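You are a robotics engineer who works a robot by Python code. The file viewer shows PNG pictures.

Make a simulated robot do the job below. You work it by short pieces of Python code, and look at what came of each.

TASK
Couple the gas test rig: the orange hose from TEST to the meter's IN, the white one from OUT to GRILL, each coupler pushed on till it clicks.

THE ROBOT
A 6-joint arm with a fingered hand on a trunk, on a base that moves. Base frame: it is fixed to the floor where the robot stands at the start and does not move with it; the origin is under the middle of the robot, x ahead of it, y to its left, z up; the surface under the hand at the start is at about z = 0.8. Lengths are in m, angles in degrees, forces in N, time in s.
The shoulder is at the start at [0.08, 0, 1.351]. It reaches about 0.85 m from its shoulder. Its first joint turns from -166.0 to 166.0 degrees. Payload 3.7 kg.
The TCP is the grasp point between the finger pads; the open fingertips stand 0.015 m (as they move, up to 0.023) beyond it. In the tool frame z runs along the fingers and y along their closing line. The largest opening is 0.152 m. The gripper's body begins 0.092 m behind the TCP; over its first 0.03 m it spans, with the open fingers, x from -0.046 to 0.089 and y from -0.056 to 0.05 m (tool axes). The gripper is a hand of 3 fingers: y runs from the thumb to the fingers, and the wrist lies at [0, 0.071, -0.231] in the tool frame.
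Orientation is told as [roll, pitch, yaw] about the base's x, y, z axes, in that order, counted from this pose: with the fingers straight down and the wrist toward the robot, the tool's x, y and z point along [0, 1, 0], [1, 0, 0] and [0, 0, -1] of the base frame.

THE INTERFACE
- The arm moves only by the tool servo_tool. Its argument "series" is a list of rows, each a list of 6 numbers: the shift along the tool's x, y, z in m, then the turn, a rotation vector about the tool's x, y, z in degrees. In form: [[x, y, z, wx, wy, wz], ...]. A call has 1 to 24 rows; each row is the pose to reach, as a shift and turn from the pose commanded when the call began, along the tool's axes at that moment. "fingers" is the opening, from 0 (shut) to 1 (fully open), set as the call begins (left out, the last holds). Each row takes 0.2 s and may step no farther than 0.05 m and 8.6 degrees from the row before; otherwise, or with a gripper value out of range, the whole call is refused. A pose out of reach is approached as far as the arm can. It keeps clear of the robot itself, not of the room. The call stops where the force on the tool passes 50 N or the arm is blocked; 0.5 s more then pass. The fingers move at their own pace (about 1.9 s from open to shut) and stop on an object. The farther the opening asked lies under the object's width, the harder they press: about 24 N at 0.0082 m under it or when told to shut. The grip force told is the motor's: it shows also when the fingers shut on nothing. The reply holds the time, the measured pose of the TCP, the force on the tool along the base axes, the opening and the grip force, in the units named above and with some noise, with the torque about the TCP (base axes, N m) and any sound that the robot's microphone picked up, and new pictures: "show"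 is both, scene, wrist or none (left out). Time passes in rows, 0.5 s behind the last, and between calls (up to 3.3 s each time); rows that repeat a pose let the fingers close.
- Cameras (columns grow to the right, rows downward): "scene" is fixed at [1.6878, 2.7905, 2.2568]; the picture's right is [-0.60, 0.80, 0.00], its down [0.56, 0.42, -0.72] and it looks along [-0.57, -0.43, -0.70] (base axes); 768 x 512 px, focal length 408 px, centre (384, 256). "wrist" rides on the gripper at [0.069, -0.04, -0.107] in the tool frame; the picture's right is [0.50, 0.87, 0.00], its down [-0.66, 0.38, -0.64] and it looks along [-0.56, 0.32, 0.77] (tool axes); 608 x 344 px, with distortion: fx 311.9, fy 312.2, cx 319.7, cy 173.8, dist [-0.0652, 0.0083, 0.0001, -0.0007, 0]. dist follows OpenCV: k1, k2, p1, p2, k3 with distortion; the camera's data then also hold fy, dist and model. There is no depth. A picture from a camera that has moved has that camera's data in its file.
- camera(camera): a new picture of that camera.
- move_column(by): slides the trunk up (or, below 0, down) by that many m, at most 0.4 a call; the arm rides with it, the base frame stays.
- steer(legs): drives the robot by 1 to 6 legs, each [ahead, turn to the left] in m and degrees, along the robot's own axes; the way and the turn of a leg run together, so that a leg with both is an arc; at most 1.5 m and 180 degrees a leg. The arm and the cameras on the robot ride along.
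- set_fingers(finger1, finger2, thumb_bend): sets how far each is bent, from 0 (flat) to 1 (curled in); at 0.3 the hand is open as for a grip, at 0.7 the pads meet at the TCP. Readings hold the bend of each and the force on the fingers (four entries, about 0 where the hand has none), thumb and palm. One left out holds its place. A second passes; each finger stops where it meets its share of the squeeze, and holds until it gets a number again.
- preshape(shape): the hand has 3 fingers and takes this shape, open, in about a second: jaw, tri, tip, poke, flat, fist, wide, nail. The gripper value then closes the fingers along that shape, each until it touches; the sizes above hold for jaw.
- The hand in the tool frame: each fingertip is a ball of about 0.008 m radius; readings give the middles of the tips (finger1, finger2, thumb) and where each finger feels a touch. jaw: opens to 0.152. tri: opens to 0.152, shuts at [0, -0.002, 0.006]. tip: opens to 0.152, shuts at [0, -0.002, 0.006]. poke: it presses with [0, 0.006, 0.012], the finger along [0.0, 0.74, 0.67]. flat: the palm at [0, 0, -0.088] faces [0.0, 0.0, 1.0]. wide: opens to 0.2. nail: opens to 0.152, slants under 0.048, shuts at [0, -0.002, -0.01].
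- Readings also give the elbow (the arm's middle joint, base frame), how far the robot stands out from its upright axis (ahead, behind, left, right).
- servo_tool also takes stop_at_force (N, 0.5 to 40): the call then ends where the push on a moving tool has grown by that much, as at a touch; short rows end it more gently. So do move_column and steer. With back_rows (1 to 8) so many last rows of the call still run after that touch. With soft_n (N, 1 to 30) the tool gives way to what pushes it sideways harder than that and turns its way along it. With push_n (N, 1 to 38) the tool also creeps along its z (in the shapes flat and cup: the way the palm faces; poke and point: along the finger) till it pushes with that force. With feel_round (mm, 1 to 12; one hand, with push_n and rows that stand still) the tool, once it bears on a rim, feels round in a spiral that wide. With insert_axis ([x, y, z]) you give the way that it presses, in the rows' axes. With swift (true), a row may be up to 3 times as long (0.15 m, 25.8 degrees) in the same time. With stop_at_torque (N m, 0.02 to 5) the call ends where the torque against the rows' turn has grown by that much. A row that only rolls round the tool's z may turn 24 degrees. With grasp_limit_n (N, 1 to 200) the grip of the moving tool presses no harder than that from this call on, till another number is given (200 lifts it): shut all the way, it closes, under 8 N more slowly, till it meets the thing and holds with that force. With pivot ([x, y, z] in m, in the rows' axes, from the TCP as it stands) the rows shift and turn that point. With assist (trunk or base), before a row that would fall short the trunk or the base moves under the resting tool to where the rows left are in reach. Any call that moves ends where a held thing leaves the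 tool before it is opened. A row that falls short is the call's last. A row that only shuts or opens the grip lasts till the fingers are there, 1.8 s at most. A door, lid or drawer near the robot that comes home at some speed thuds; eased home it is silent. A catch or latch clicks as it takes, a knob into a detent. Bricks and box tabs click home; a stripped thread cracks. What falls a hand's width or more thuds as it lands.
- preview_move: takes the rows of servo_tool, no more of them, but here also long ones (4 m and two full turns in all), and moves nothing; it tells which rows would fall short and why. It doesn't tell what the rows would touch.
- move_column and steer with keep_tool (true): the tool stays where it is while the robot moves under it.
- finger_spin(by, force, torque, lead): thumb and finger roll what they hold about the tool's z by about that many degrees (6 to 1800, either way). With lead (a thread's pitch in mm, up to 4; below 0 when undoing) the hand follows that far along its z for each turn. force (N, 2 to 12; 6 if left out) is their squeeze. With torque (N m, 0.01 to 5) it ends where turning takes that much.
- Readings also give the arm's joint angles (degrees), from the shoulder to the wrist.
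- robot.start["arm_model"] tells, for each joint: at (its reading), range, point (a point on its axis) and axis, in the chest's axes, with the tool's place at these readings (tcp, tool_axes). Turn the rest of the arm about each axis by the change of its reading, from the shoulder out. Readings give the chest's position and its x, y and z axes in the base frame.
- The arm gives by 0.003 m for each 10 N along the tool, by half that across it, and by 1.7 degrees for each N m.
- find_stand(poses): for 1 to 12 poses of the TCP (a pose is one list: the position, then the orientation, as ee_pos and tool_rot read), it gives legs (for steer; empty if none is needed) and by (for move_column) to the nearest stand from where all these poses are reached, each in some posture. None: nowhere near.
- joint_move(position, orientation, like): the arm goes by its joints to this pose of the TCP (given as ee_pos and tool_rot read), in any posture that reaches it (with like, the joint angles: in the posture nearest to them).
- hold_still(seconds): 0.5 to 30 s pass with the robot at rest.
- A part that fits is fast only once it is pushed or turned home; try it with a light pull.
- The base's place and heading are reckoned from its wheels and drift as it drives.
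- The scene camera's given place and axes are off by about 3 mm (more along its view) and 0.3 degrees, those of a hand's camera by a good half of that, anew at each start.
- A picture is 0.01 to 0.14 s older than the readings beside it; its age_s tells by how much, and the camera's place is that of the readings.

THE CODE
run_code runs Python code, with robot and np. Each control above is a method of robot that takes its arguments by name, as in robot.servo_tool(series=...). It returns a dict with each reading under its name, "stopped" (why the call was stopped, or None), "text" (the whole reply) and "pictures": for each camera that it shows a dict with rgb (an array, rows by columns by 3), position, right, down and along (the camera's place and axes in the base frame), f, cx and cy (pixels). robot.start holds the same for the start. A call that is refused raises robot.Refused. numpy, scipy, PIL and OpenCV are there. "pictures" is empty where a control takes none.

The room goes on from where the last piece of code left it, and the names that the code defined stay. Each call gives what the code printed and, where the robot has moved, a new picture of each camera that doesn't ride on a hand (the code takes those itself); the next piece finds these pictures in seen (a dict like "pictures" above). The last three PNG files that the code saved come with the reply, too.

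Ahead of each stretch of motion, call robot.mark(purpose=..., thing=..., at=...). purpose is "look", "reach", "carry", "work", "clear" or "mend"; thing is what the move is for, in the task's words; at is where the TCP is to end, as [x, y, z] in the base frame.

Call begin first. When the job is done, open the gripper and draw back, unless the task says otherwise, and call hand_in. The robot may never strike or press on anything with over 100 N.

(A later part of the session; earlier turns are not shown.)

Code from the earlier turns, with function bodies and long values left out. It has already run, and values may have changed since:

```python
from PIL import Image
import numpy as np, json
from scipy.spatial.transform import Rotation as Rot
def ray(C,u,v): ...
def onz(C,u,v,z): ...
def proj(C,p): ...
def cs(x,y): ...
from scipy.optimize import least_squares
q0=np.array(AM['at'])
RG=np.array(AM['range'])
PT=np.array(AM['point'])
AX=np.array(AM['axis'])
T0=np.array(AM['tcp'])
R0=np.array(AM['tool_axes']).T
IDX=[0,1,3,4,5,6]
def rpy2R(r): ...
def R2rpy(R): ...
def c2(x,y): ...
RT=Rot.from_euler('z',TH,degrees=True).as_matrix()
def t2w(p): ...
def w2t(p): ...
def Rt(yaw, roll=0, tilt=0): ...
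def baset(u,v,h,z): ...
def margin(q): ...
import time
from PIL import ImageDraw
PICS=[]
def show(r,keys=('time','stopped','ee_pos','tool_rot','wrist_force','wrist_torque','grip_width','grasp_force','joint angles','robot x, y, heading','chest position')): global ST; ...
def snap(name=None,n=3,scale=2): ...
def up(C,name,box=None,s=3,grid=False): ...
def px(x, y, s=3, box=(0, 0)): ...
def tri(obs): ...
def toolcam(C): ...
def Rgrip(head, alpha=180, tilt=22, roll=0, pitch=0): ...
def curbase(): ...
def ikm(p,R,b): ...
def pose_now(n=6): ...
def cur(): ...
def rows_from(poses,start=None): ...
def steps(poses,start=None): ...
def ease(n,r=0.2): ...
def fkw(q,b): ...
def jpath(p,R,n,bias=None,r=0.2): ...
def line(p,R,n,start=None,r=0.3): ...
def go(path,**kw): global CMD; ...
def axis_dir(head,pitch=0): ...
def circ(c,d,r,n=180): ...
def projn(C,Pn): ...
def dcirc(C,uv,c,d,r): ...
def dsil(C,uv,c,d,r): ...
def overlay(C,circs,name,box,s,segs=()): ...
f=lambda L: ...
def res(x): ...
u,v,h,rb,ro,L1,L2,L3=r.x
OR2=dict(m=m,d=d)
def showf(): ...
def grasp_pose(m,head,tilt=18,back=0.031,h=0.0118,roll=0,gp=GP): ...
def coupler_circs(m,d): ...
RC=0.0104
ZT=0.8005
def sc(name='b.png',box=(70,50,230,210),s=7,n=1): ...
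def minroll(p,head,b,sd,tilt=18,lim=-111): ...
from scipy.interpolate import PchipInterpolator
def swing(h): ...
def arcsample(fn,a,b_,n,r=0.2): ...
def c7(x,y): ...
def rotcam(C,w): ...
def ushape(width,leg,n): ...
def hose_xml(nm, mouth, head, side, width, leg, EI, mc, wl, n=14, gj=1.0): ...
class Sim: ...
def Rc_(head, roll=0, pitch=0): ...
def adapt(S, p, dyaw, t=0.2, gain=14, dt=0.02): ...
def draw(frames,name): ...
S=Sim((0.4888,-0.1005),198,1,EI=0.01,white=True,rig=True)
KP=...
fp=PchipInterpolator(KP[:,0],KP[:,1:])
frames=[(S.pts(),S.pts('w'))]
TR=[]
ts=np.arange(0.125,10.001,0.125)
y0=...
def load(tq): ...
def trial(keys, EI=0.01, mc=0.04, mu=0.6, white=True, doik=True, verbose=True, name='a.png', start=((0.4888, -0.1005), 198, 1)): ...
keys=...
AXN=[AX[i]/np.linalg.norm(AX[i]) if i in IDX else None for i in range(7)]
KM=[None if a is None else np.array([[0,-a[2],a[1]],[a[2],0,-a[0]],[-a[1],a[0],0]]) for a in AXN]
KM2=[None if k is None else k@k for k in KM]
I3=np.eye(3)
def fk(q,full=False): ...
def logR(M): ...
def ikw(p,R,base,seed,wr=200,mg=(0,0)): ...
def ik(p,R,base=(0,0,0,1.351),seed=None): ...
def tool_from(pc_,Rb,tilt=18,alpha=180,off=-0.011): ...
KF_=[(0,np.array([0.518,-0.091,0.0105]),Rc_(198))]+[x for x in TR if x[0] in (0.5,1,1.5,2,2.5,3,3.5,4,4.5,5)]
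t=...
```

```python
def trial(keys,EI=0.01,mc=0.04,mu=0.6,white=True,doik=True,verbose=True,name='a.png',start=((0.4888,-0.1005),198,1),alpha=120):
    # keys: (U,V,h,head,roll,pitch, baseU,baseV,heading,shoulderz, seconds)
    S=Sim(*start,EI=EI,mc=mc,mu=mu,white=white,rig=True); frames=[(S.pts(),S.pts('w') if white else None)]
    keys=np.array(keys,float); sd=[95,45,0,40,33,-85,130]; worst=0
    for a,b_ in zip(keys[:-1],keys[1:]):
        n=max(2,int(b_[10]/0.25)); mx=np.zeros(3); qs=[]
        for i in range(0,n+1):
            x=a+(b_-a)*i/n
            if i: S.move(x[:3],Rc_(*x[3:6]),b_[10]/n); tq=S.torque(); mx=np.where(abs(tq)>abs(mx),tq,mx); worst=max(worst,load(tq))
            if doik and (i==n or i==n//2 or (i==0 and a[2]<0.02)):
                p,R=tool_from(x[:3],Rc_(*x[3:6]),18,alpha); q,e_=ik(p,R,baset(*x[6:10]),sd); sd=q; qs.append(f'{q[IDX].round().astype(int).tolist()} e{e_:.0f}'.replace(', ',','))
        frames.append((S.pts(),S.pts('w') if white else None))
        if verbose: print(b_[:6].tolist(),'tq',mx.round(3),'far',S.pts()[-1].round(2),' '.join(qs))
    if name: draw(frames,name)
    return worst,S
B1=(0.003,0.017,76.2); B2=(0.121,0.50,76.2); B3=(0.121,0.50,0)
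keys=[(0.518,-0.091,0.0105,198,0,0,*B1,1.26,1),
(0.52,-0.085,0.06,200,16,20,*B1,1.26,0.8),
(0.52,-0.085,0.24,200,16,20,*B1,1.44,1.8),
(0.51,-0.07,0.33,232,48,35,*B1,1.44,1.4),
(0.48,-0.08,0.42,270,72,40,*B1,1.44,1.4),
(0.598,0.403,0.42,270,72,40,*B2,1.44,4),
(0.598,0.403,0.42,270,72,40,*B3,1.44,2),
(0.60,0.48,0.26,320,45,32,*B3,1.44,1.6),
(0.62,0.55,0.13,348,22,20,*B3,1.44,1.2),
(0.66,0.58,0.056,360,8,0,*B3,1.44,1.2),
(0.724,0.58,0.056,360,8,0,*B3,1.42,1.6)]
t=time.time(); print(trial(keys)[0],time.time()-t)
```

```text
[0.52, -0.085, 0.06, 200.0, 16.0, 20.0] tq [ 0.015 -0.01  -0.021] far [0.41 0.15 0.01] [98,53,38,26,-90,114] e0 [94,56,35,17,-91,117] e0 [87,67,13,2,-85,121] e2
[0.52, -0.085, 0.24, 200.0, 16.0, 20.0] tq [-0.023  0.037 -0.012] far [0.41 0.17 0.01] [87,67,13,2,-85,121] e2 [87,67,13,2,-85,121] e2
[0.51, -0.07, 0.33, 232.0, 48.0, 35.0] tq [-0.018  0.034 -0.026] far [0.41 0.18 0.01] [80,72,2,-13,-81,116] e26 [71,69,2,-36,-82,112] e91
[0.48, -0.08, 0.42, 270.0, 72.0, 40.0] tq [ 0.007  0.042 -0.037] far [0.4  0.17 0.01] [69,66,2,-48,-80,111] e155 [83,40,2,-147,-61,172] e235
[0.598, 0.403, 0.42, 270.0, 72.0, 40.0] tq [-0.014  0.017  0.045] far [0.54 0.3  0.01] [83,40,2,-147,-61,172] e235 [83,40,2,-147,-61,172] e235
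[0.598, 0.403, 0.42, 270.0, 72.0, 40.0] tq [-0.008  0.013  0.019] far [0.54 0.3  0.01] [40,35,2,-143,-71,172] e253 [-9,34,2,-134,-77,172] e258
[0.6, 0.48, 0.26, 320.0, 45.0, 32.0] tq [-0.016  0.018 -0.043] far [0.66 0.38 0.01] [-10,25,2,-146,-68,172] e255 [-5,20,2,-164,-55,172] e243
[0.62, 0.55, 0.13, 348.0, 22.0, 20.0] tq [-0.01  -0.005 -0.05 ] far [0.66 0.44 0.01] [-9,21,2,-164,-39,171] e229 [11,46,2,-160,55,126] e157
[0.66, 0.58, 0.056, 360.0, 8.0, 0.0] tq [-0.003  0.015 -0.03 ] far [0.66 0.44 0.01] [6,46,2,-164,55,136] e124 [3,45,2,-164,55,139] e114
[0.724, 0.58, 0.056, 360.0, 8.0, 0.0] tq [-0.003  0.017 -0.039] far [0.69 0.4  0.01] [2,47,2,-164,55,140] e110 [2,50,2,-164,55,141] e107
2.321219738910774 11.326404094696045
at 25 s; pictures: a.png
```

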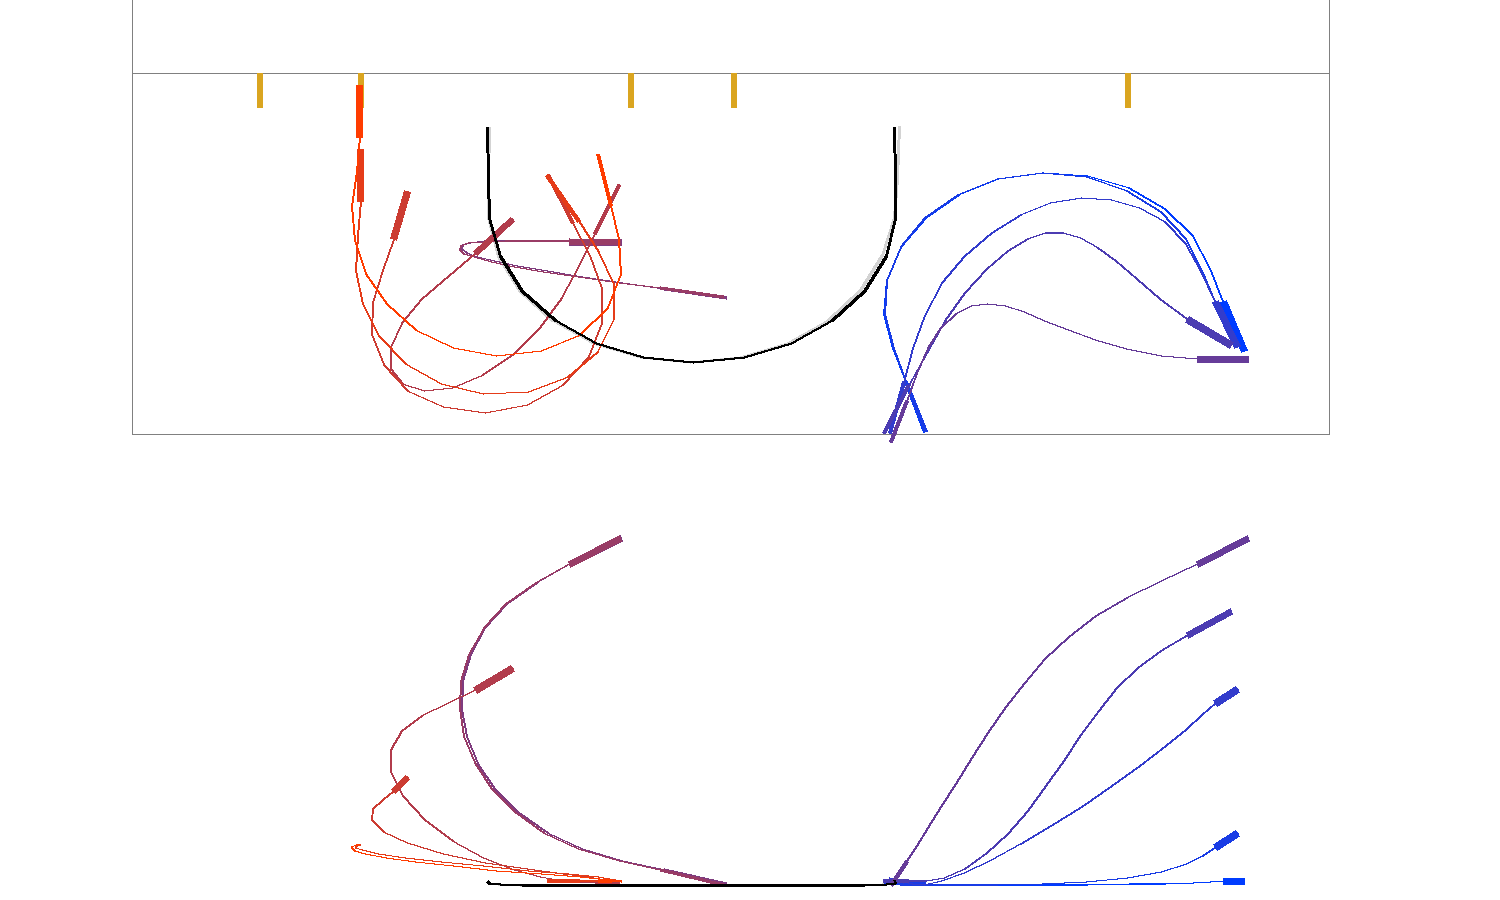

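```python
def ik(p,R,base=(0,0,0,1.351),seed=None):
    q,a,b_=ikw(p,R,base,q0 if seed is None else seed,mg=(0.01,13.5)); return q,np.hypot(a,np.radians(b_)*200)
def body_from_tool(R,tilt=18,alpha=120):
    Ra=Rot.from_euler('z',180-alpha,degrees=True).as_matrix(); F=RT.T@R@Ra.T@Rot.from_euler('y',tilt,degrees=True).as_matrix()
    return np.c_[F[:,0],-F[:,1],-F[:,2]]
def hrp(Rb):
    tip=-Rb[:,0]; h=np.degrees(np.arctan2(tip[1],tip[0]))%360; h=h+360 if h<90 else h; p=np.degrees(np.arcsin(tip[2]))
    M=Rc_(h,0,p).T@Rb; return h,np.degrees(np.arctan2(M[2,1],M[1,1])),p
print(hrp(Rc_(230,40,20)))
BA=(0.032,0.134,36.2); BB=(0.121,0.50,0)
def natural(KP,start=((0.4888,-0.1005),198,1),R0_=None):
    S=Sim(*start,EI=0.01,white=True,rig=True); fp=PchipInterpolator(KP[:,0],KP[:,1:]); y0=0; sd=[50,45,0,40,33,-85,130]; frames=[(S.pts(),S.pts('w'))]; out=[]
    for t in np.arange(0.125,KP[-1,0]+.001,0.125):
        x=fp(t); Rprev=S.R.copy(); pprev=S.p.copy()
        tw=S.R@S.torque(); tw[2]=0; Rw=Rot.from_rotvec(tw*6+[0,0,np.radians(x[3]-y0)]).as_matrix()@S.R; y0=x[3]
        bb=baset(*(BA if t<=5 else BB),x[4])
        q,ep,er=ikw(*tool_from(x[:3],Rw,18,120),bb,sd,wr=20,mg=(4,26)); sd=q
        Rw=body_from_tool(fkw(q,bb)[1]); S.move(x[:3],Rw,0.2)
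        if abs(t*2-round(t*2))<1e-6:
            frames.append((S.pts(),S.pts('w'))); out.append((t,*x[:3],*hrp(Rw)))
            print(t,S.p.round(2),np.round(hrp(Rw)),'tq',S.torque().round(3),'far',S.pts()[-1].round(2),q[IDX].round().astype(int),round(ep,1),round(er))
    draw(frames,'a.png'); return np.array(out)
KP=np.array([[0,0.518,-0.091,0.0105,0,1.33],[1,0.52,-0.08,0.13,3,1.44],[2,0.53,-0.01,0.25,22,1.44],[3,0.55,0.08,0.34,50,1.44],[4,0.57,0.17,0.39,80,1.44],[5,0.58,0.27,0.41,108,1.44],[6,0.58,0.35,0.38,135,1.44],[7,0.58,0.42,0.31,155,1.44],[8,0.60,0.49,0.21,165,1.44],[9,0.62,0.55,0.11,165,1.44],[10,0.65,0.58,0.056,162,1.44]])
NAT=natural(KP)
```

```text
(np.float64(230.0), np.float64(-39.99999999999999), np.float64(19.999999999999993))
0.5 [ 0.52 -0.09  0.07] [199. -10.  10.] tq [-0.001  0.015 -0.004] far [0.41 0.15 0.01] [ 63  49  26  12 -77 104] 0.1 3
1.0 [ 0.52 -0.08  0.13] [200. -18.  21.] tq [-0.     0.011 -0.008] far [0.41 0.15 0.01] [ 56  50  26  -1 -80 111] 0.0 1
1.5 [ 0.52 -0.05  0.19] [203. -28.  28.] tq [-0.001  0.011 -0.021] far [0.41 0.15 0.01] [ 48  40  55 -13 -98 111] 0.0 0
2.0 [ 0.53 -0.01  0.25] [207. -46.  26.] tq [-0.001  0.013 -0.013] far [0.4  0.16 0.01] [  37   28   83  -26 -103  105] 0.0 0
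2.5 [0.54 0.03 0.3 ] [214. -59.  28.] tq [-0.002  0.017 -0.005] far [0.4  0.17 0.01] [  27   21   96  -37 -101   96] 0.0 0
3.0 [0.55 0.08 0.34] [222. -73.  34.] tq [0.003 0.014 0.001] far [0.4  0.16 0.01] [ 19  15 103 -47 -95  87] 0.0 0
3.5 [0.56 0.12 0.37] [232. -80.  41.] tq [0.007 0.011 0.001] far [0.4  0.16 0.01] [ 13  10 110 -50 -89  75] 0.0 0
4.0 [0.57 0.17 0.39] [247. -81.  45.] tq [0.008 0.008 0.002] far [0.4  0.16 0.01] [ 11   6 118 -45 -85  61] 0.0 0
4.5 [0.58 0.22 0.4 ] [263. -79.  50.] tq [0.009 0.006 0.003] far [0.4  0.16 0.01] [  9   5 124 -39 -84  47] 0.0 0
5.0 [0.58 0.27 0.41] [280. -74.  55.] tq [ 0.009  0.006 -0.   ] far [0.41 0.16 0.01] [  8   4 128 -31 -83  32] 0.0 0
5.5 [0.58 0.31 0.4 ] [295. -73.  56.] tq [ 0.011  0.007 -0.003] far [0.43 0.16 0.01] [ 57  -2 132  46 -93 -38] 0.0 0
6.0 [0.58 0.35 0.38] [309. -72.  55.] tq [ 0.014  0.008 -0.003] far [0.44 0.16 0.01] [ 56   0 126  52 -99 -47] 0.0 0
6.5 [0.58 0.39 0.35] [322. -70.  53.] tq [ 0.016  0.007 -0.009] far [0.45 0.17 0.01] [  54    1  119   54 -102  -56] 0.0 0
7.0 [0.58 0.42 0.31] [333. -67.  47.] tq [ 0.017  0.012 -0.011] far [0.46 0.17 0.01] [  50    2  113   52 -107  -59] 0.0 0
7.5 [0.59 0.46 0.26] [343. -62.  37.] tq [ 0.017  0.009 -0.013] far [0.52 0.18 0.01] [  42    4  107   45 -111  -58] 0.0 0
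8.0 [0.6  0.49 0.21] [351. -53.  28.] tq [ 0.017  0.013 -0.015] far [0.52 0.19 0.01] [  32    6  102   35 -110  -54] 0.0 0
8.5 [0.61 0.52 0.16] [355. -43.  23.] tq [ 0.018  0.012 -0.016] far [0.53 0.19 0.01] [  21    5   99   23 -105  -48] 0.0 0
9.0 [0.62 0.55 0.11] [361. -28.  21.] tq [ 0.016  0.007 -0.014] far [0.53 0.19 0.01] [  8   5  96   9 -99 -40] 0.0 0
9.5 [0.63 0.57 0.08] [365. -14.  19.] tq [ 0.011 -0.001 -0.002] far [0.53 0.19 0.01] [ -4   7  90  -6 -95 -29] 0.0 0
10.0 [0.65 0.58 0.06] [366.  -2.  17.] tq [ 0.005 -0.002  0.001] far [0.53 0.19 0.01] [-14  13  79 -17 -94 -18] 0.0 0
at 25 s; pictures: a.png
```

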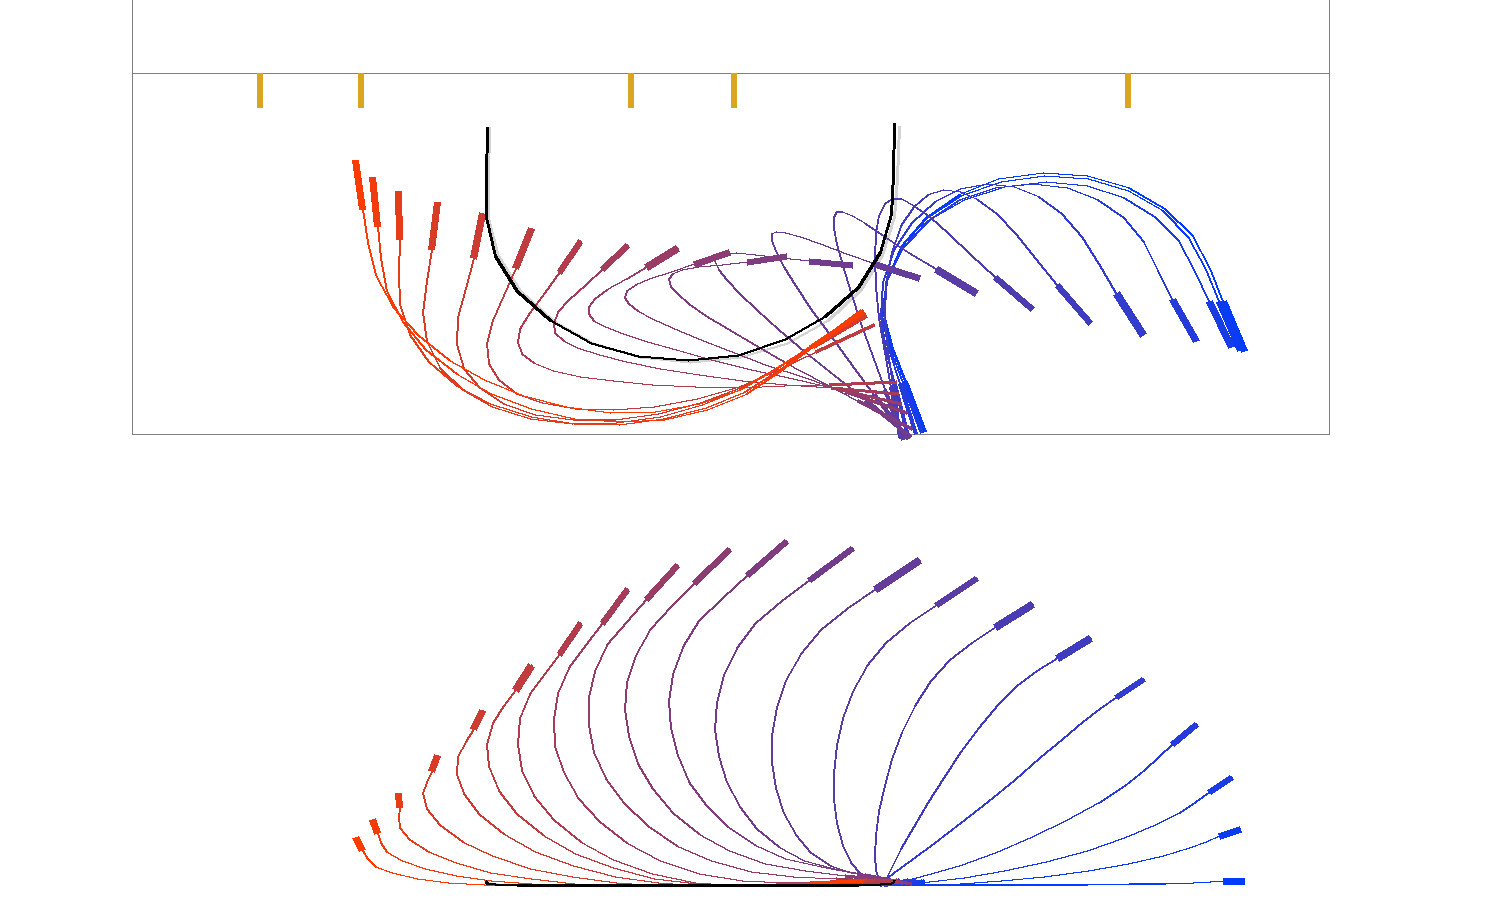

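```python
keys=[(0.518,-0.091,0.0105,198,0,0,*BA,1.33,1),
(0.519,-0.089,0.035,199,10,11,*BA,1.33,0.6),
(0.519,-0.089,0.145,199,10,11,*BA,1.44,1.4),
(0.53,-0.04,0.225,205,36,28,*BA,1.44,0.9),
(0.56,0.04,0.33,217,64,33,*BA,1.44,1.0),
(0.59,0.13,0.41,236,80,45,*BA,1.44,1.0),
(0.61,0.24,0.455,266,82,53,*BA,1.44,1.0),
(0.615,0.34,0.46,295,78,57,*BA,1.44,1.0),
(0.615,0.34,0.46,295,78,57,0.032,0.134,76.2,1.44,0.5),
(0.615,0.34,0.46,295,78,57,0.121,0.5,76.2,1.44,0.5),
(0.615,0.34,0.46,295,78,57,*BB,1.44,0.5),
(0.60,0.42,0.38,322,70,52,*BB,1.44,1.0),
(0.60,0.49,0.26,340,55,37,*BB,1.44,1.0),
(0.62,0.55,0.14,352,30,22,*BB,1.44,1.0),
(0.665,0.58,0.07,360,10,6,*BB,1.44,1.0),
(0.724,0.58,0.056,360,8,0,*BB,1.42,1.6)]
print(trial(keys)[0])
for EI,mc,mu in ((0.007,0.04,1.0),(0.014,0.06,0.35),(0.01,0.025,1.0)):
    w_,S=trial(keys,EI=EI,mc=mc,mu=mu,doik=False,verbose=False,name=None); print(EI,mc,mu,round(w_,2),S.pts()[-2:].round(2).tolist(),S.pts('w')[[0,7,-1]].round(2).tolist())
print(load([0.03,0.044]),load([0.07,0.063]))
```

```text
[0.519, -0.089, 0.035, 199.0, 10.0, 11.0] tq [ 0.01  -0.004 -0.012] far [0.41 0.15 0.01] [69,48,34,25,-87,99] e0 [66,46,40,18,-89,104] e0 [62,46,43,11,-90,107] e0
[0.519, -0.089, 0.145, 199.0, 10.0, 11.0] tq [-0.016  0.027 -0.005] far [0.41 0.15 0.01] [62,46,43,11,-90,107] e0 [62,46,43,11,-90,107] e0
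[0.53, -0.04, 0.225, 205.0, 36.0, 28.0] tq [-0.011  0.021 -0.021] far [0.41 0.16 0.01] [56,41,55,1,-96,110] e0 [43,35,68,-19,-103,107] e0
[0.56, 0.04, 0.33, 217.0, 64.0, 33.0] tq [-0.002  0.018 -0.02 ] far [0.4  0.17 0.01] [34,28,84,-31,-104,99] e0 [26,23,95,-42,-101,90] e0
[0.59, 0.13, 0.41, 236.0, 80.0, 45.0] tq [0.01  0.017 0.015] far [0.41 0.16 0.01] [19,19,103,-47,-97,77] e0 [15,15,111,-49,-92,64] e0
[0.61, 0.24, 0.455, 266.0, 82.0, 53.0] tq [0.008 0.004 0.009] far [0.52 0.15 0.01] [12,12,119,-44,-88,50] e0 [11,12,125,-35,-85,35] e0
[0.615, 0.34, 0.46, 295.0, 78.0, 57.0] tq [0.003 0.005 0.012] far [0.57 0.19 0.02] [11,11,127,-25,-83,25] e0 [12,12,127,-15,-82,14] e0
[0.615, 0.34, 0.46, 295.0, 78.0, 57.0] tq [-0.001  0.009 -0.008] far [0.59 0.23 0.01] [37,14,125,-11,-80,11] e0 [60,16,120,-8,-78,9] e0
[0.615, 0.34, 0.46, 295.0, 78.0, 57.0] tq [-0.001  0.006 -0.008] far [0.59 0.23 0.01] [94,10,130,21,-84,-13] e0 [126,20,115,46,-92,-34] e0
[0.615, 0.34, 0.46, 295.0, 78.0, 57.0] tq [-0.001  0.006 -0.008] far [0.59 0.23 0.01] [90,13,126,48,-96,-32] e0 [49,6,136,45,-96,-28] e0
[0.6, 0.42, 0.38, 322.0, 70.0, 52.0] tq [ 0.002  0.011 -0.007] far [0.6  0.22 0.01] [48,3,132,50,-99,-36] e0 [46,2,126,52,-103,-45] e0
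[0.6, 0.49, 0.26, 340.0, 55.0, 37.0] tq [ 0.003  0.013 -0.009] far [0.66 0.28 0.01] [40,-1,123,46,-104,-46] e0 [32,-2,117,38,-104,-46] e0
[0.62, 0.55, 0.14, 352.0, 30.0, 22.0] tq [ 0.008  0.008 -0.026] far [0.67 0.3  0.01] [20,-1,113,23,-102,-38] e0 [7,2,104,10,-102,-30] e0
[0.665, 0.58, 0.07, 360.0, 10.0, 6.0] tq [0.006 0.013 0.005] far [0.67 0.3  0.01] [-1,11,91,1,-105,-24] e0 [-8,23,69,-8,-104,-21] e0
[0.724, 0.58, 0.056, 360.0, 8.0, 0.0] tq [-0.002  0.019 -0.016] far [0.67 0.3  0.01] [-8,32,54,-8,-102,-21] e0 [-8,47,27,-9,-92,-19] e0
1.6686808482198523
0.007 0.04 1.0 1.47 [[0.59, 0.27, 0.01], [0.63, 0.25, 0.01]] [[0.71, 0.48, 0.01], [0.48, 0.36, 0.01], [0.72, 0.17, 0.01]]
0.014 0.06 0.35 1.95 [[0.62, 0.32, 0.01], [0.67, 0.31, 0.01]] [[0.71, 0.48, 0.01], [0.48, 0.37, 0.01], [0.71, 0.17, 0.01]]
0.01 0.025 1.0 1.67 [[0.64, 0.33, 0.01], [0.69, 0.33, 0.01]] [[0.71, 0.48, 0.01], [0.48, 0.36, 0.01], [0.71, 0.17, 0.01]]
2.8095238095238093 4.666666666666667
at 25 s; pictures: a.png
```

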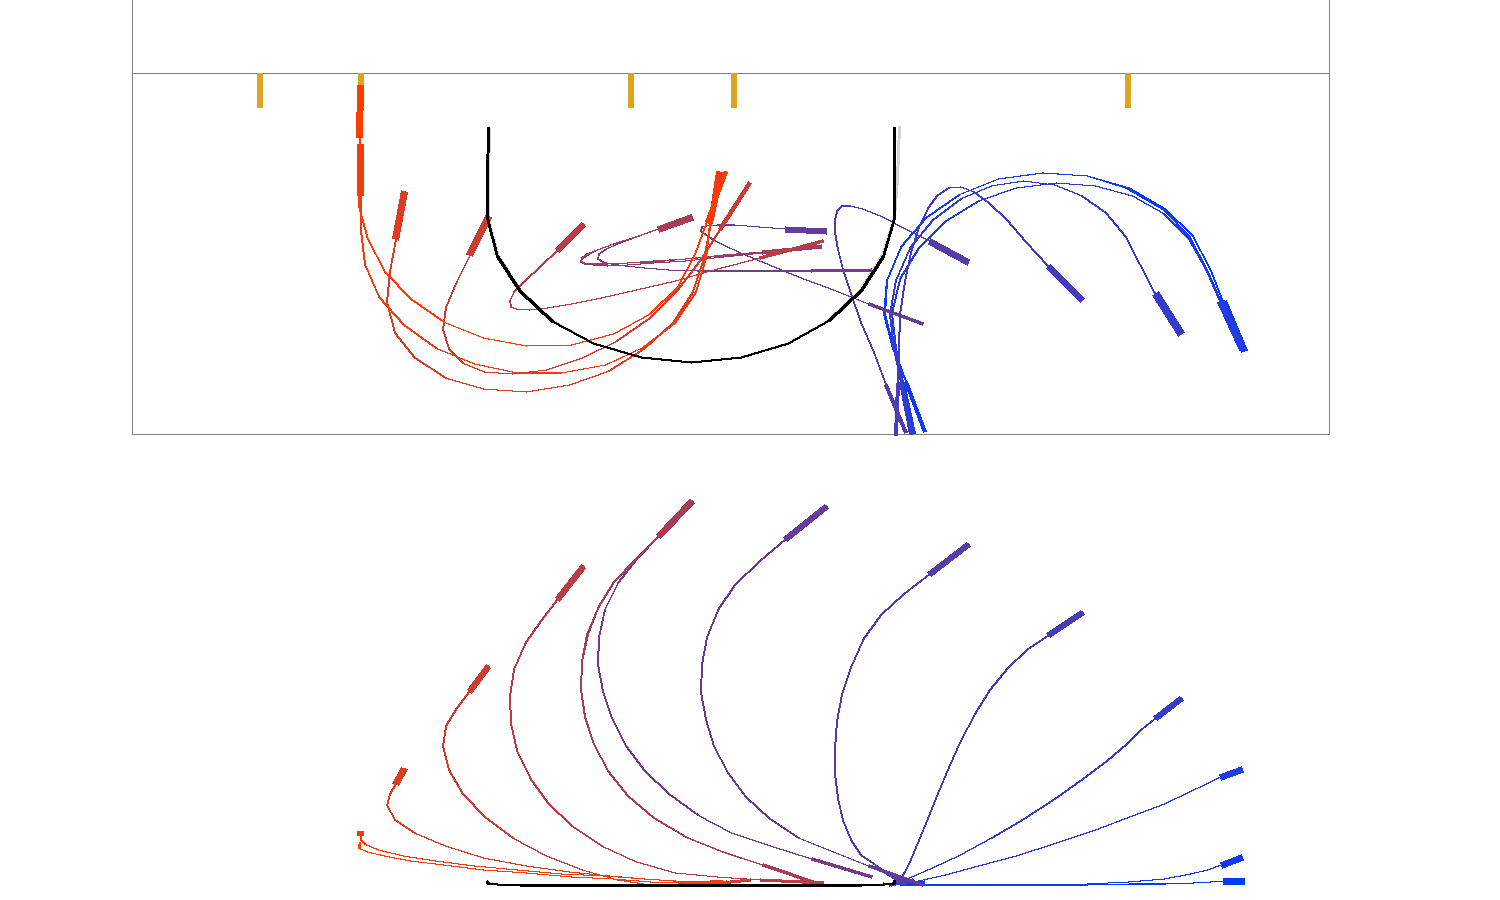

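```python
OR1=dict(m=t2w([0.4888,-0.1005,0.8108]),head=198)
def gpose(m,head,alpha,tilt=18,back=0.030,h=0.0108,off=0.0145):
    c=w2t(m-back*axis_dir(head)); return tool_from([c[0],c[1],h],Rc_(head),tilt,alpha,off=-off)
pg,Rg=gpose(OR1['m'],198,120)
robot.mark(purpose='mend',thing='orange hose coupler, picked up again',at=pg.tolist())
show(robot.set_fingers(finger1=0.505,finger2=0.682,thumb_bend=0.678))
show(robot.steer(legs=[[0,-40]])); showf()
p1=pg.copy(); p1[2]=ST['chest position'][2]-(1.33-pg[2]-0.04)
path=jpath(p1,Rg,14); print(steps(path),np.array([w2t(p) for p,R in path])[::3])
pv=robot.preview_move(series=rows_from(path))['text']; print(pv)
```

```text
{'time': 26.7, 'stopped': None, 'ee_pos': [0.4614, -0.0736, 0.9954], 'tool_rot': [-18.0, -48.6, -60.2], 'wrist_force': [-0.7, 0.5, -0.9], 'wrist_torque': [-0.01, -0.05, -0.02], 'grip_width': 0.0379, 'grasp_force': 0.0, 'joint angles': [68.9, 8.8, 0.0, 100.2, -16.2, -112.3, 49.3], 'robot x, y, heading': [0.084, 0.1036, 51.0], 'chest position': [0.0861, 0.1074, 1.4745]}
  table frame [0.4488 0.1299 0.9954]
{'time': 28.9, 'stopped': None, 'ee_pos': [0.2597, -0.2712, 0.9949], 'tool_rot': [-17.9, -48.7, -99.8], 'wrist_force': [-0.3, 0.2, 0.1], 'wrist_torque': [0.0, -0.01, 0.01], 'grip_width': 0.0393, 'grasp_force': 0.0, 'joint angles': [69.0, 8.8, 0.0, 100.1, -16.1, -112.1, 49.2], 'robot x, y, heading': [0.0903, 0.1104, 11.4], 'chest position': [0.0856, 0.1073, 1.4745]}
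  table frame [ 0.3505 -0.1348  0.9949]
{'bend': [0.5, 0.68, 0.67], 'finger forces': [0.0, 0.0, 0.0, 0.1, 0.1, 0.1], 'fingertips': [[0.0402, 0.0232, 0.0058], [-0.0116, 0.0062, 0.0058], [0.0002, -0.0139, 0.0066]]}
goal q [ 70.  45.   0.  50.  26. -98. 105.] err 0.0
(np.float64(0.017039742516030586), np.float64(5.794014191193179)) [[ 0.3548 -0.1353  0.9932]
 [ 0.3969 -0.1359  0.9794]
 [ 0.4413 -0.1265  0.9733]
 [ 0.481  -0.1057  0.9806]
 [ 0.512  -0.0796  0.9999]]
every row is in reach
fingertips at the last pose, as now bent (base frame): [[0.426, -0.335, 0.997], [0.423, -0.282, 1.0], [0.444, -0.284, 0.993]]
at 29 s; pictures: scene
```

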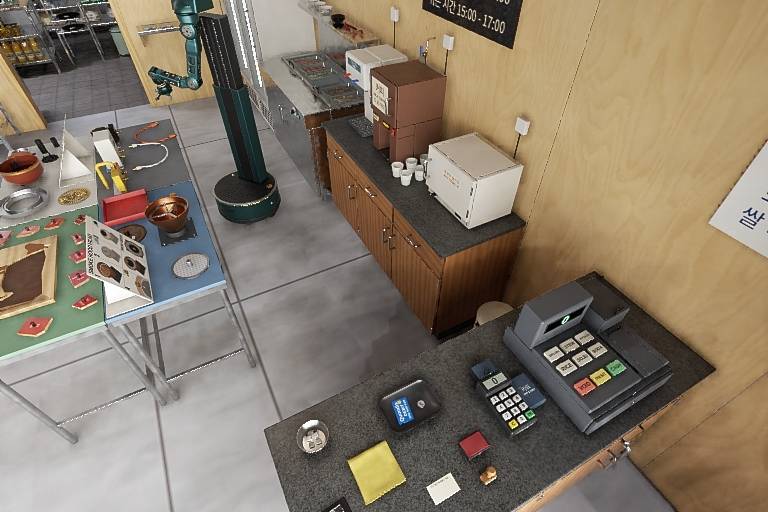

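```python
go(path)
show(robot.move_column(by=round(pg[2]+0.04-ST['ee_pos'][2],4))); showf()
C=snap(n=1); OR1['d']=axis_dir(198)
overlay(C,coupler_circs(OR1['m'],OR1['d']),'a.png',(170,144,410,344),6)
```

```text
{'time': 32.1, 'stopped': None, 'ee_pos': [0.4341, -0.2885, 1.0021], 'tool_rot': [-9.2, -15.3, -155.7], 'wrist_force': [0.1, -0.3, 0.0], 'wrist_torque': [-0.02, -0.01, 0.05], 'grip_width': 0.0394, 'grasp_force': 0.1, 'joint angles': [69.9, 44.5, 0.0, 50.0, 25.8, -97.9, 104.6], 'robot x, y, heading': [0.0903, 0.1104, 11.4], 'chest position': [0.0857, 0.1075, 1.4745]}
  table frame [ 0.5156 -0.0762  1.0021]
{'time': 34.5, 'stopped': None, 'ee_pos': [0.4329, -0.2889, 0.8594], 'tool_rot': [-9.1, -15.4, -155.8], 'wrist_force': [0.2, 0.4, -0.6], 'wrist_torque': [0.03, -0.02, -0.01], 'grip_width': 0.0394, 'grasp_force': 0.1, 'joint angles': [69.9, 44.4, 0.0, 50.0, 25.8, -97.9, 104.6], 'robot x, y, heading': [0.0903, 0.1104, 11.4], 'chest position': [0.0864, 0.1072, 1.3318]}
  table frame [ 0.5147 -0.0771  0.8594]
{'bend': [0.5, 0.68, 0.67], 'finger forces': [0.0, 0.0, 0.1, 0.0, 0.1, 0.0], 'fingertips': [[0.0402, 0.0232, 0.0058], [-0.0116, 0.0062, 0.0058], [0.0002, -0.0139, 0.0066]]}
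pic 10 cam [ 0.6211 -0.084   0.9402]
at 34 s; pictures: scene, a.png
```

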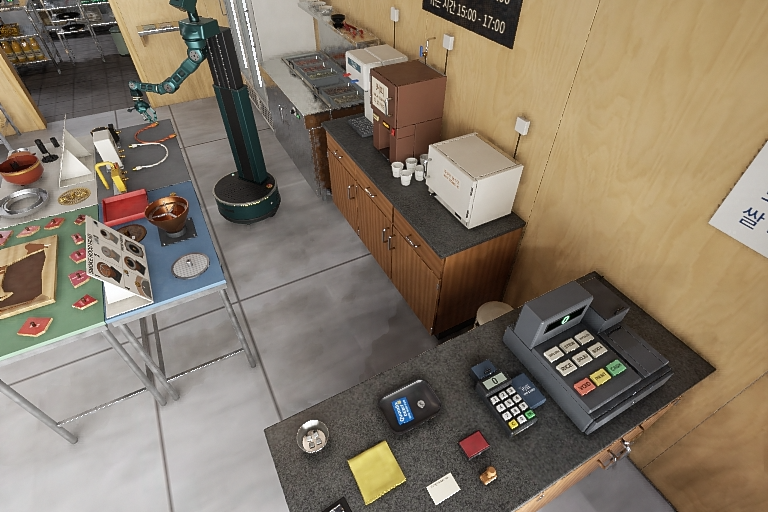

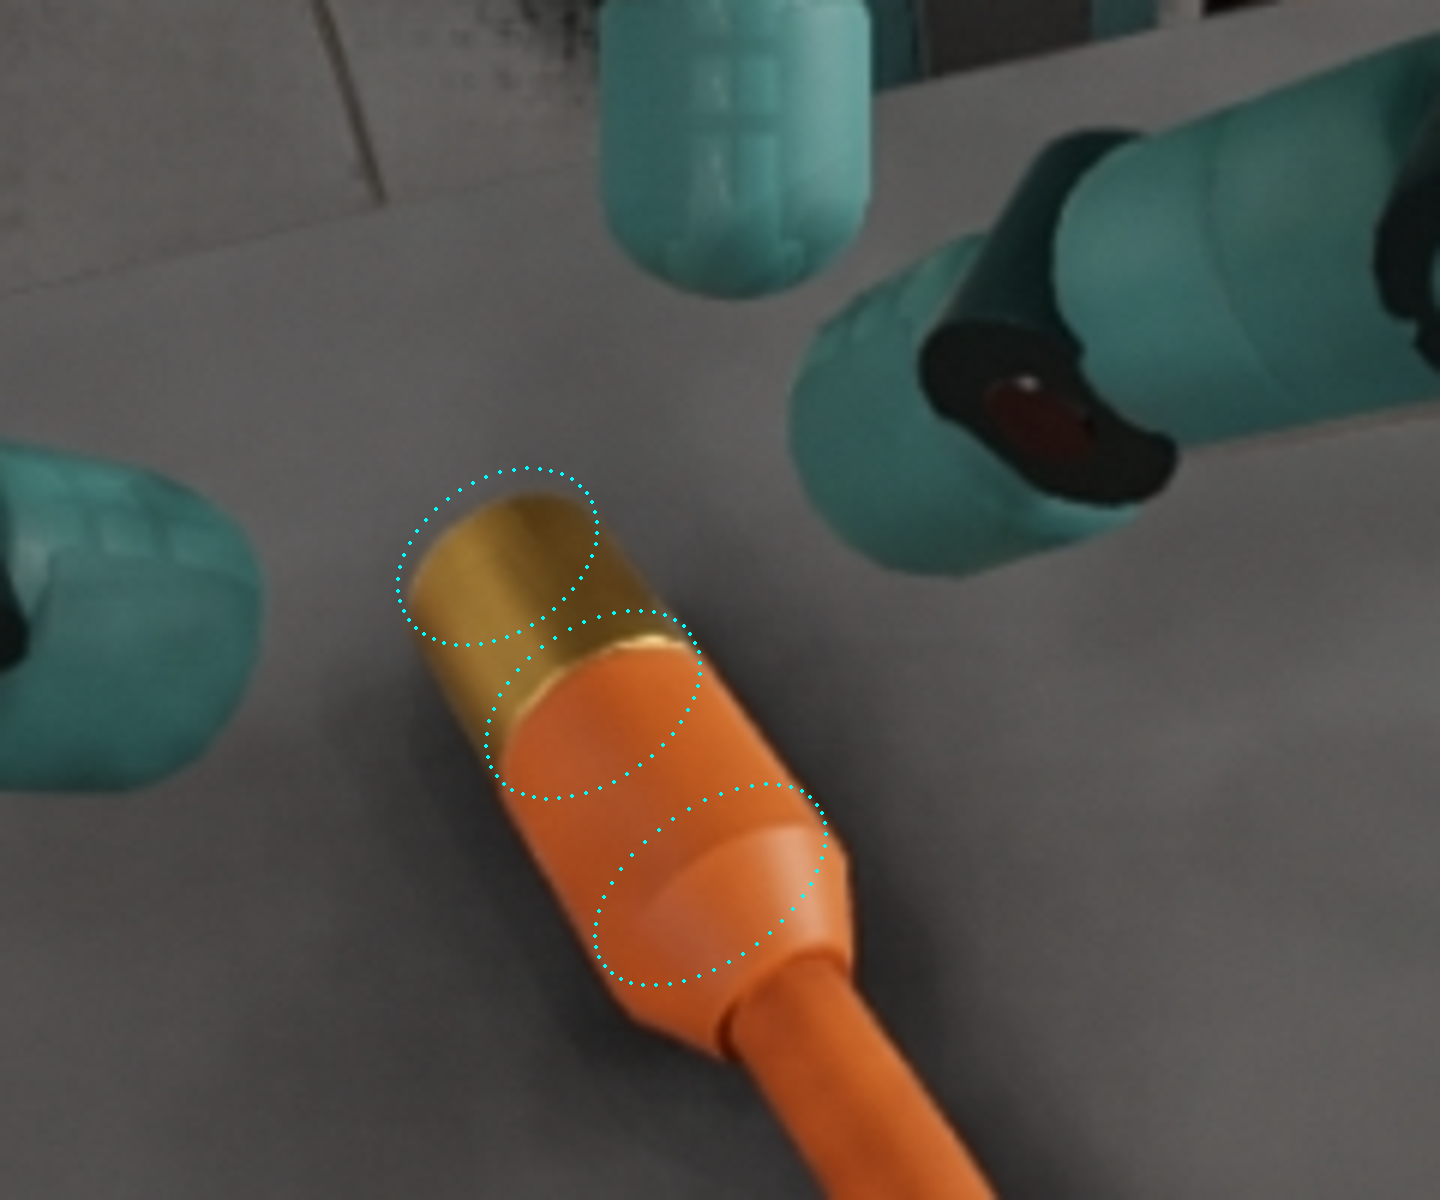

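```python
from scipy.ndimage import map_coordinates, gaussian_filter
def corr(C,dd=0.0,da=0.0):
    D=rotcam(C,np.array(C['down'])*np.radians(0.17)); 
    if (D['along']-C['along'])@C['right']<0: D=rotcam(C,-np.array(C['down'])*np.radians(0.17))
    D['position']=C['position']+0.0018*C['right']+dd*C['down']+da*C['along']; return D
def edge_pts(C,m,d,RC_,L1_,L2_):
    o=C['position']; out=[]
    for s in np.r_[np.linspace(0.003,L1_-0.003,6),np.linspace(L1_+0.003,L2_-0.003,6)]:
        c=m-s*d; w=o-c; w-=d*(w@d); D_=np.linalg.norm(w); w/=D_; t=np.cross(d,w); ca=RC_/D_
        for sg in(1,-1):
            n=ca*w+sg*np.sqrt(1-ca*ca)*t; out.append(('sil',c+RC_*n,d,n))
    for nm,s in(('mouth',0),('junc',L1_),('cone',L2_)):
        c=m-s*d; w=o-c; w-=d*(w@d); w/=np.linalg.norm(w); t=np.cross(d,w)
        for a in np.radians(np.linspace(-66,66,12)):
            n=np.cos(a)*w+np.sin(a)*t; out.append((nm,c+RC_*n,np.cross(d,n),n))
    return out
def find_edges(C,m,d,rng=4,use=('sil','mouth','junc'),mask=True):
    img=gaussian_filter(C['rgb'].astype(float),(0.6,0.6,0)); obs=[]
    teal=(img[...,1]>img[...,0]+8)
    for nm,p,tg,n in edge_pts(C,m,d,RC,L1,L2):
        if nm not in use: continue
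        a,b_=projn(C,[p,p+tg*0.0005]); t=(b_-a)/np.linalg.norm(b_-a); nn=np.array([-t[1],t[0]])
        s=np.arange(-rng,rng+.01,0.1); Q=a+np.outer(s,nn)
        if Q.min()<1 or Q[:,0].max()>606 or Q[:,1].max()>342: continue
        if mask and teal[Q[:,1].round().astype(int),Q[:,0].round().astype(int)].any(): continue
        v=np.mean([[map_coordinates(img[...,k],[Q[:,1]+j*t[1],Q[:,0]+j*t[0]],order=3,prefilter=False) for k in range(3)] for j in(-1,0,1)],0)
        ch=np.array([v[0]-v[2],v[0]-v[1],0.5*v.mean(0)]); g=np.sqrt((np.gradient(ch,axis=1)**2).sum(0))*10; i=np.argmax(g)
        if 3<i<len(s)-4 and g[i]>3: obs.append((nm,Q[i]))
    return obs
def eres(C,obs,m,d,RC_=None,L1_=None):
    RC_=RC_ or RC; L1_=L1_ or L1
    return [dsil(C,p,m,d,RC_) if nm=='sil' else dcirc(C,p,m-{'mouth':0,'junc':L1_,'cone':L2}[nm]*d,d,RC_) for nm,p in obs]
def fit_table(C,m,head,rngs=(8,3,2),z=None):
    z=z or ZT+RC; x=np.r_[w2t(m)[:2],head]
    for rg in rngs:
        obs=find_edges(C,t2w([x[0],x[1],z]),axis_dir(x[2]),rg)
        r=least_squares(lambda x:eres(C,obs,t2w([x[0],x[1],z]),axis_dir(x[2])),x,x_scale=[.001,.001,1],loss='soft_l1',f_scale=0.4); x=r.x
    print('fit',x,'n',len(obs),'rms',np.sqrt(np.mean(r.fun**2)).round(2)); return t2w([x[0],x[1],z]),x[2],obs
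def ov2(C,m,d,obs,name,box,s,extra=()):
    overlay(C,coupler_circs(m,d)+list(extra),name,box,s); im=Image.open(name); dr=ImageDraw.Draw(im)
    for nm,(u,v) in obs:
        x,y=(607.5-u-box[0])*s,(343.5-v-box[1])*s; dr.ellipse((x-2,y-2,x+2,y+2),fill=(255,255,0))
    im.save(name)
OB={}
for k in (2,5,6):
    mm,hh,OB[k]=fit_table(corr(PICS[k]),OR2['m'],179.5)
mm,hh,obs=fit_table(corr(PICS[10]),OR1['m'],198); ov2(corr(PICS[10]),mm,axis_dir(hh),obs,'a.png',(210,194,360,344),8)
# size and camera offset from the three views of the first coupler
def rs(x):
    m_=t2w([x[0],x[1],ZT+x[3]]); d_=axis_dir(x[2])
    return np.r_[np.concatenate([eres(corr(PICS[k],x[5],x[6]),OB[k],m_,d_,x[3],x[4]) for k in (2,5)]),x[5]/0.0015,x[6]/0.0015]
r=least_squares(rs,[0.443,0.131,179.5,0.0104,0.0218,0,0],x_scale=[.001,.001,1,.001,.001,.001,.001],loss='soft_l1',f_scale=0.5); print(r.x*[1,1,1,1000,1000,1000,1000],np.sqrt(np.mean(r.fun**2)))
```

```text
fit [  0.4441   0.1292 179.9204] n 48 rms 0.36
fit [  0.4436   0.1299 178.9773] n 48 rms 0.27
fit [  0.4466   0.1312 179.4921] n 41 rms 0.63
fit [  0.4921  -0.102  198.2846] n 48 rms 0.35
[  0.4448   0.1303 179.0863  10.3556  21.7037  -0.7685  -0.2745] 0.42454878055814477
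at 34 s; pictures: a.png
```

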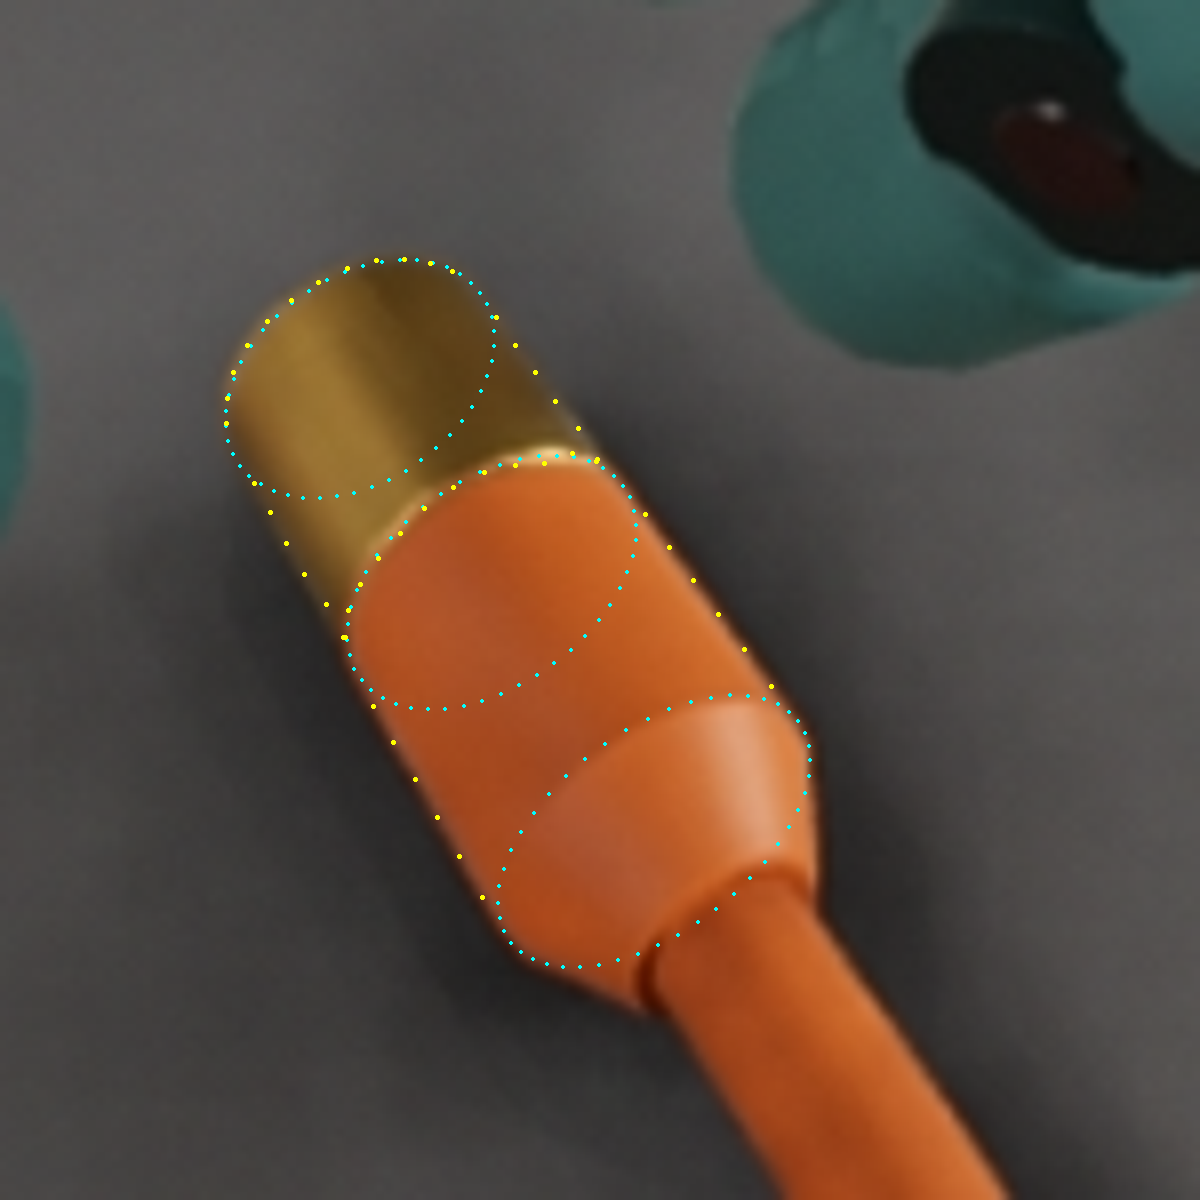

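```python
OR1=dict(m=mm,head=hh,d=axis_dir(hh))
pg,Rg=gpose(mm,hh,120,h=0.0105)
go(line(pg,Rg,9),stop_at_force=2.5); showf()
C=snap(n=1); ov2(corr(C),mm,axis_dir(hh),[],'b.png',(170,100,410,300),4)
show(robot.set_fingers(finger1=0.8,finger2=0.71,thumb_bend=0.71)); showf()
show(robot.hold_still(seconds=0.5)); showf()
C=snap(n=1); up(C,'a.png',(170,100,410,300),5);
```

```text
{'time': 37.2, 'stopped': "stopped in row 9: the force on the tool changed by as much as was asked; the commanded pose now lies on the row's line, as far along as the tool got", 'ee_pos': [0.4362, -0.2926, 0.8201], 'tool_rot': [-9.6, -15.5, -155.6], 'wrist_force': [-0.7, -0.6, 3.0], 'wrist_torque': [0.03, 0.01, 0.0], 'grip_width': 0.0398, 'grasp_force': 1.1, 'joint angles': [69.7, 49.0, 0.0, 31.9, 25.5, -86.0, 99.1], 'robot x, y, heading': [0.0903, 0.1104, 11.4], 'chest position': [0.0862, 0.1072, 1.3318]}
  table frame [ 0.5193 -0.079   0.8201]
{'bend': [0.5, 0.68, 0.67], 'finger forces': [0.0, 0.0, 0.1, 0.1, 2.5, 0.0], 'fingertips': [[0.0402, 0.0232, 0.0058], [-0.0116, 0.0062, 0.0058], [0.0002, -0.0139, 0.0066]], 'touch': [None, None, [0.0052, -0.0157, 0.0159]]}
pic 11 cam [ 0.6267 -0.0849  0.9   ]
{'time': 38.5, 'stopped': None, 'ee_pos': [0.4351, -0.2911, 0.8186], 'tool_rot': [-9.7, -15.6, -155.6], 'wrist_force': [0.7, 0.4, 1.3], 'wrist_torque': [0.04, -0.01, -0.01], 'grip_width': 0.0177, 'grasp_force': 12.0, 'joint angles': [69.7, 48.7, 0.0, 32.4, 25.5, -86.2, 99.2], 'robot x, y, heading': [0.0903, 0.1104, 11.4], 'chest position': [0.0866, 0.107, 1.3318]}
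  table frame [ 0.5176 -0.0781  0.8186]
{'bend': [0.6, 0.71, 0.69], 'finger forces': [9.0, 5.2, 0.1, 0.1, 8.5, 0.0], 'fingertips': [[0.0234, 0.0137, 0.0043], [-0.0071, 0.004, 0.0049], [-0.0002, -0.0082, 0.0045]], 'touch': [[0.0203, 0.0105, 0.006], [-0.0019, 0.0031, 0.0065], [0.0034, -0.0036, 0.0047]]}
{'time': 39.0, 'stopped': None, 'ee_pos': [0.4352, -0.2912, 0.8187], 'tool_rot': [-9.7, -15.5, -155.6], 'wrist_force': [-1.0, -0.3, 0.5], 'wrist_torque': [0.04, -0.02, -0.03], 'grip_width': 0.0176, 'grasp_force': 12.0, 'joint angles': [69.7, 48.8, 0.0, 32.3, 25.5, -86.2, 99.2], 'robot x, y, heading': [0.0903, 0.1104, 11.4], 'chest position': [0.0866, 0.107, 1.3318]}
  table frame [ 0.5178 -0.0782  0.8187]
{'bend': [0.6, 0.71, 0.69], 'finger forces': [9.1, 5.5, 0.0, 0.1, 9.1, 0.0], 'fingertips': [[0.0234, 0.0137, 0.0043], [-0.0071, 0.004, 0.0049], [0.0004, -0.0077, 0.0051]], 'touch': [[0.0196, 0.0113, 0.0065], [-0.0023, 0.002, 0.0066], [0.0026, -0.0043, 0.0049]]}
pic 12 cam [ 0.6244 -0.0858  0.8986]
at 39 s; pictures: scene, b.png, a.png
```

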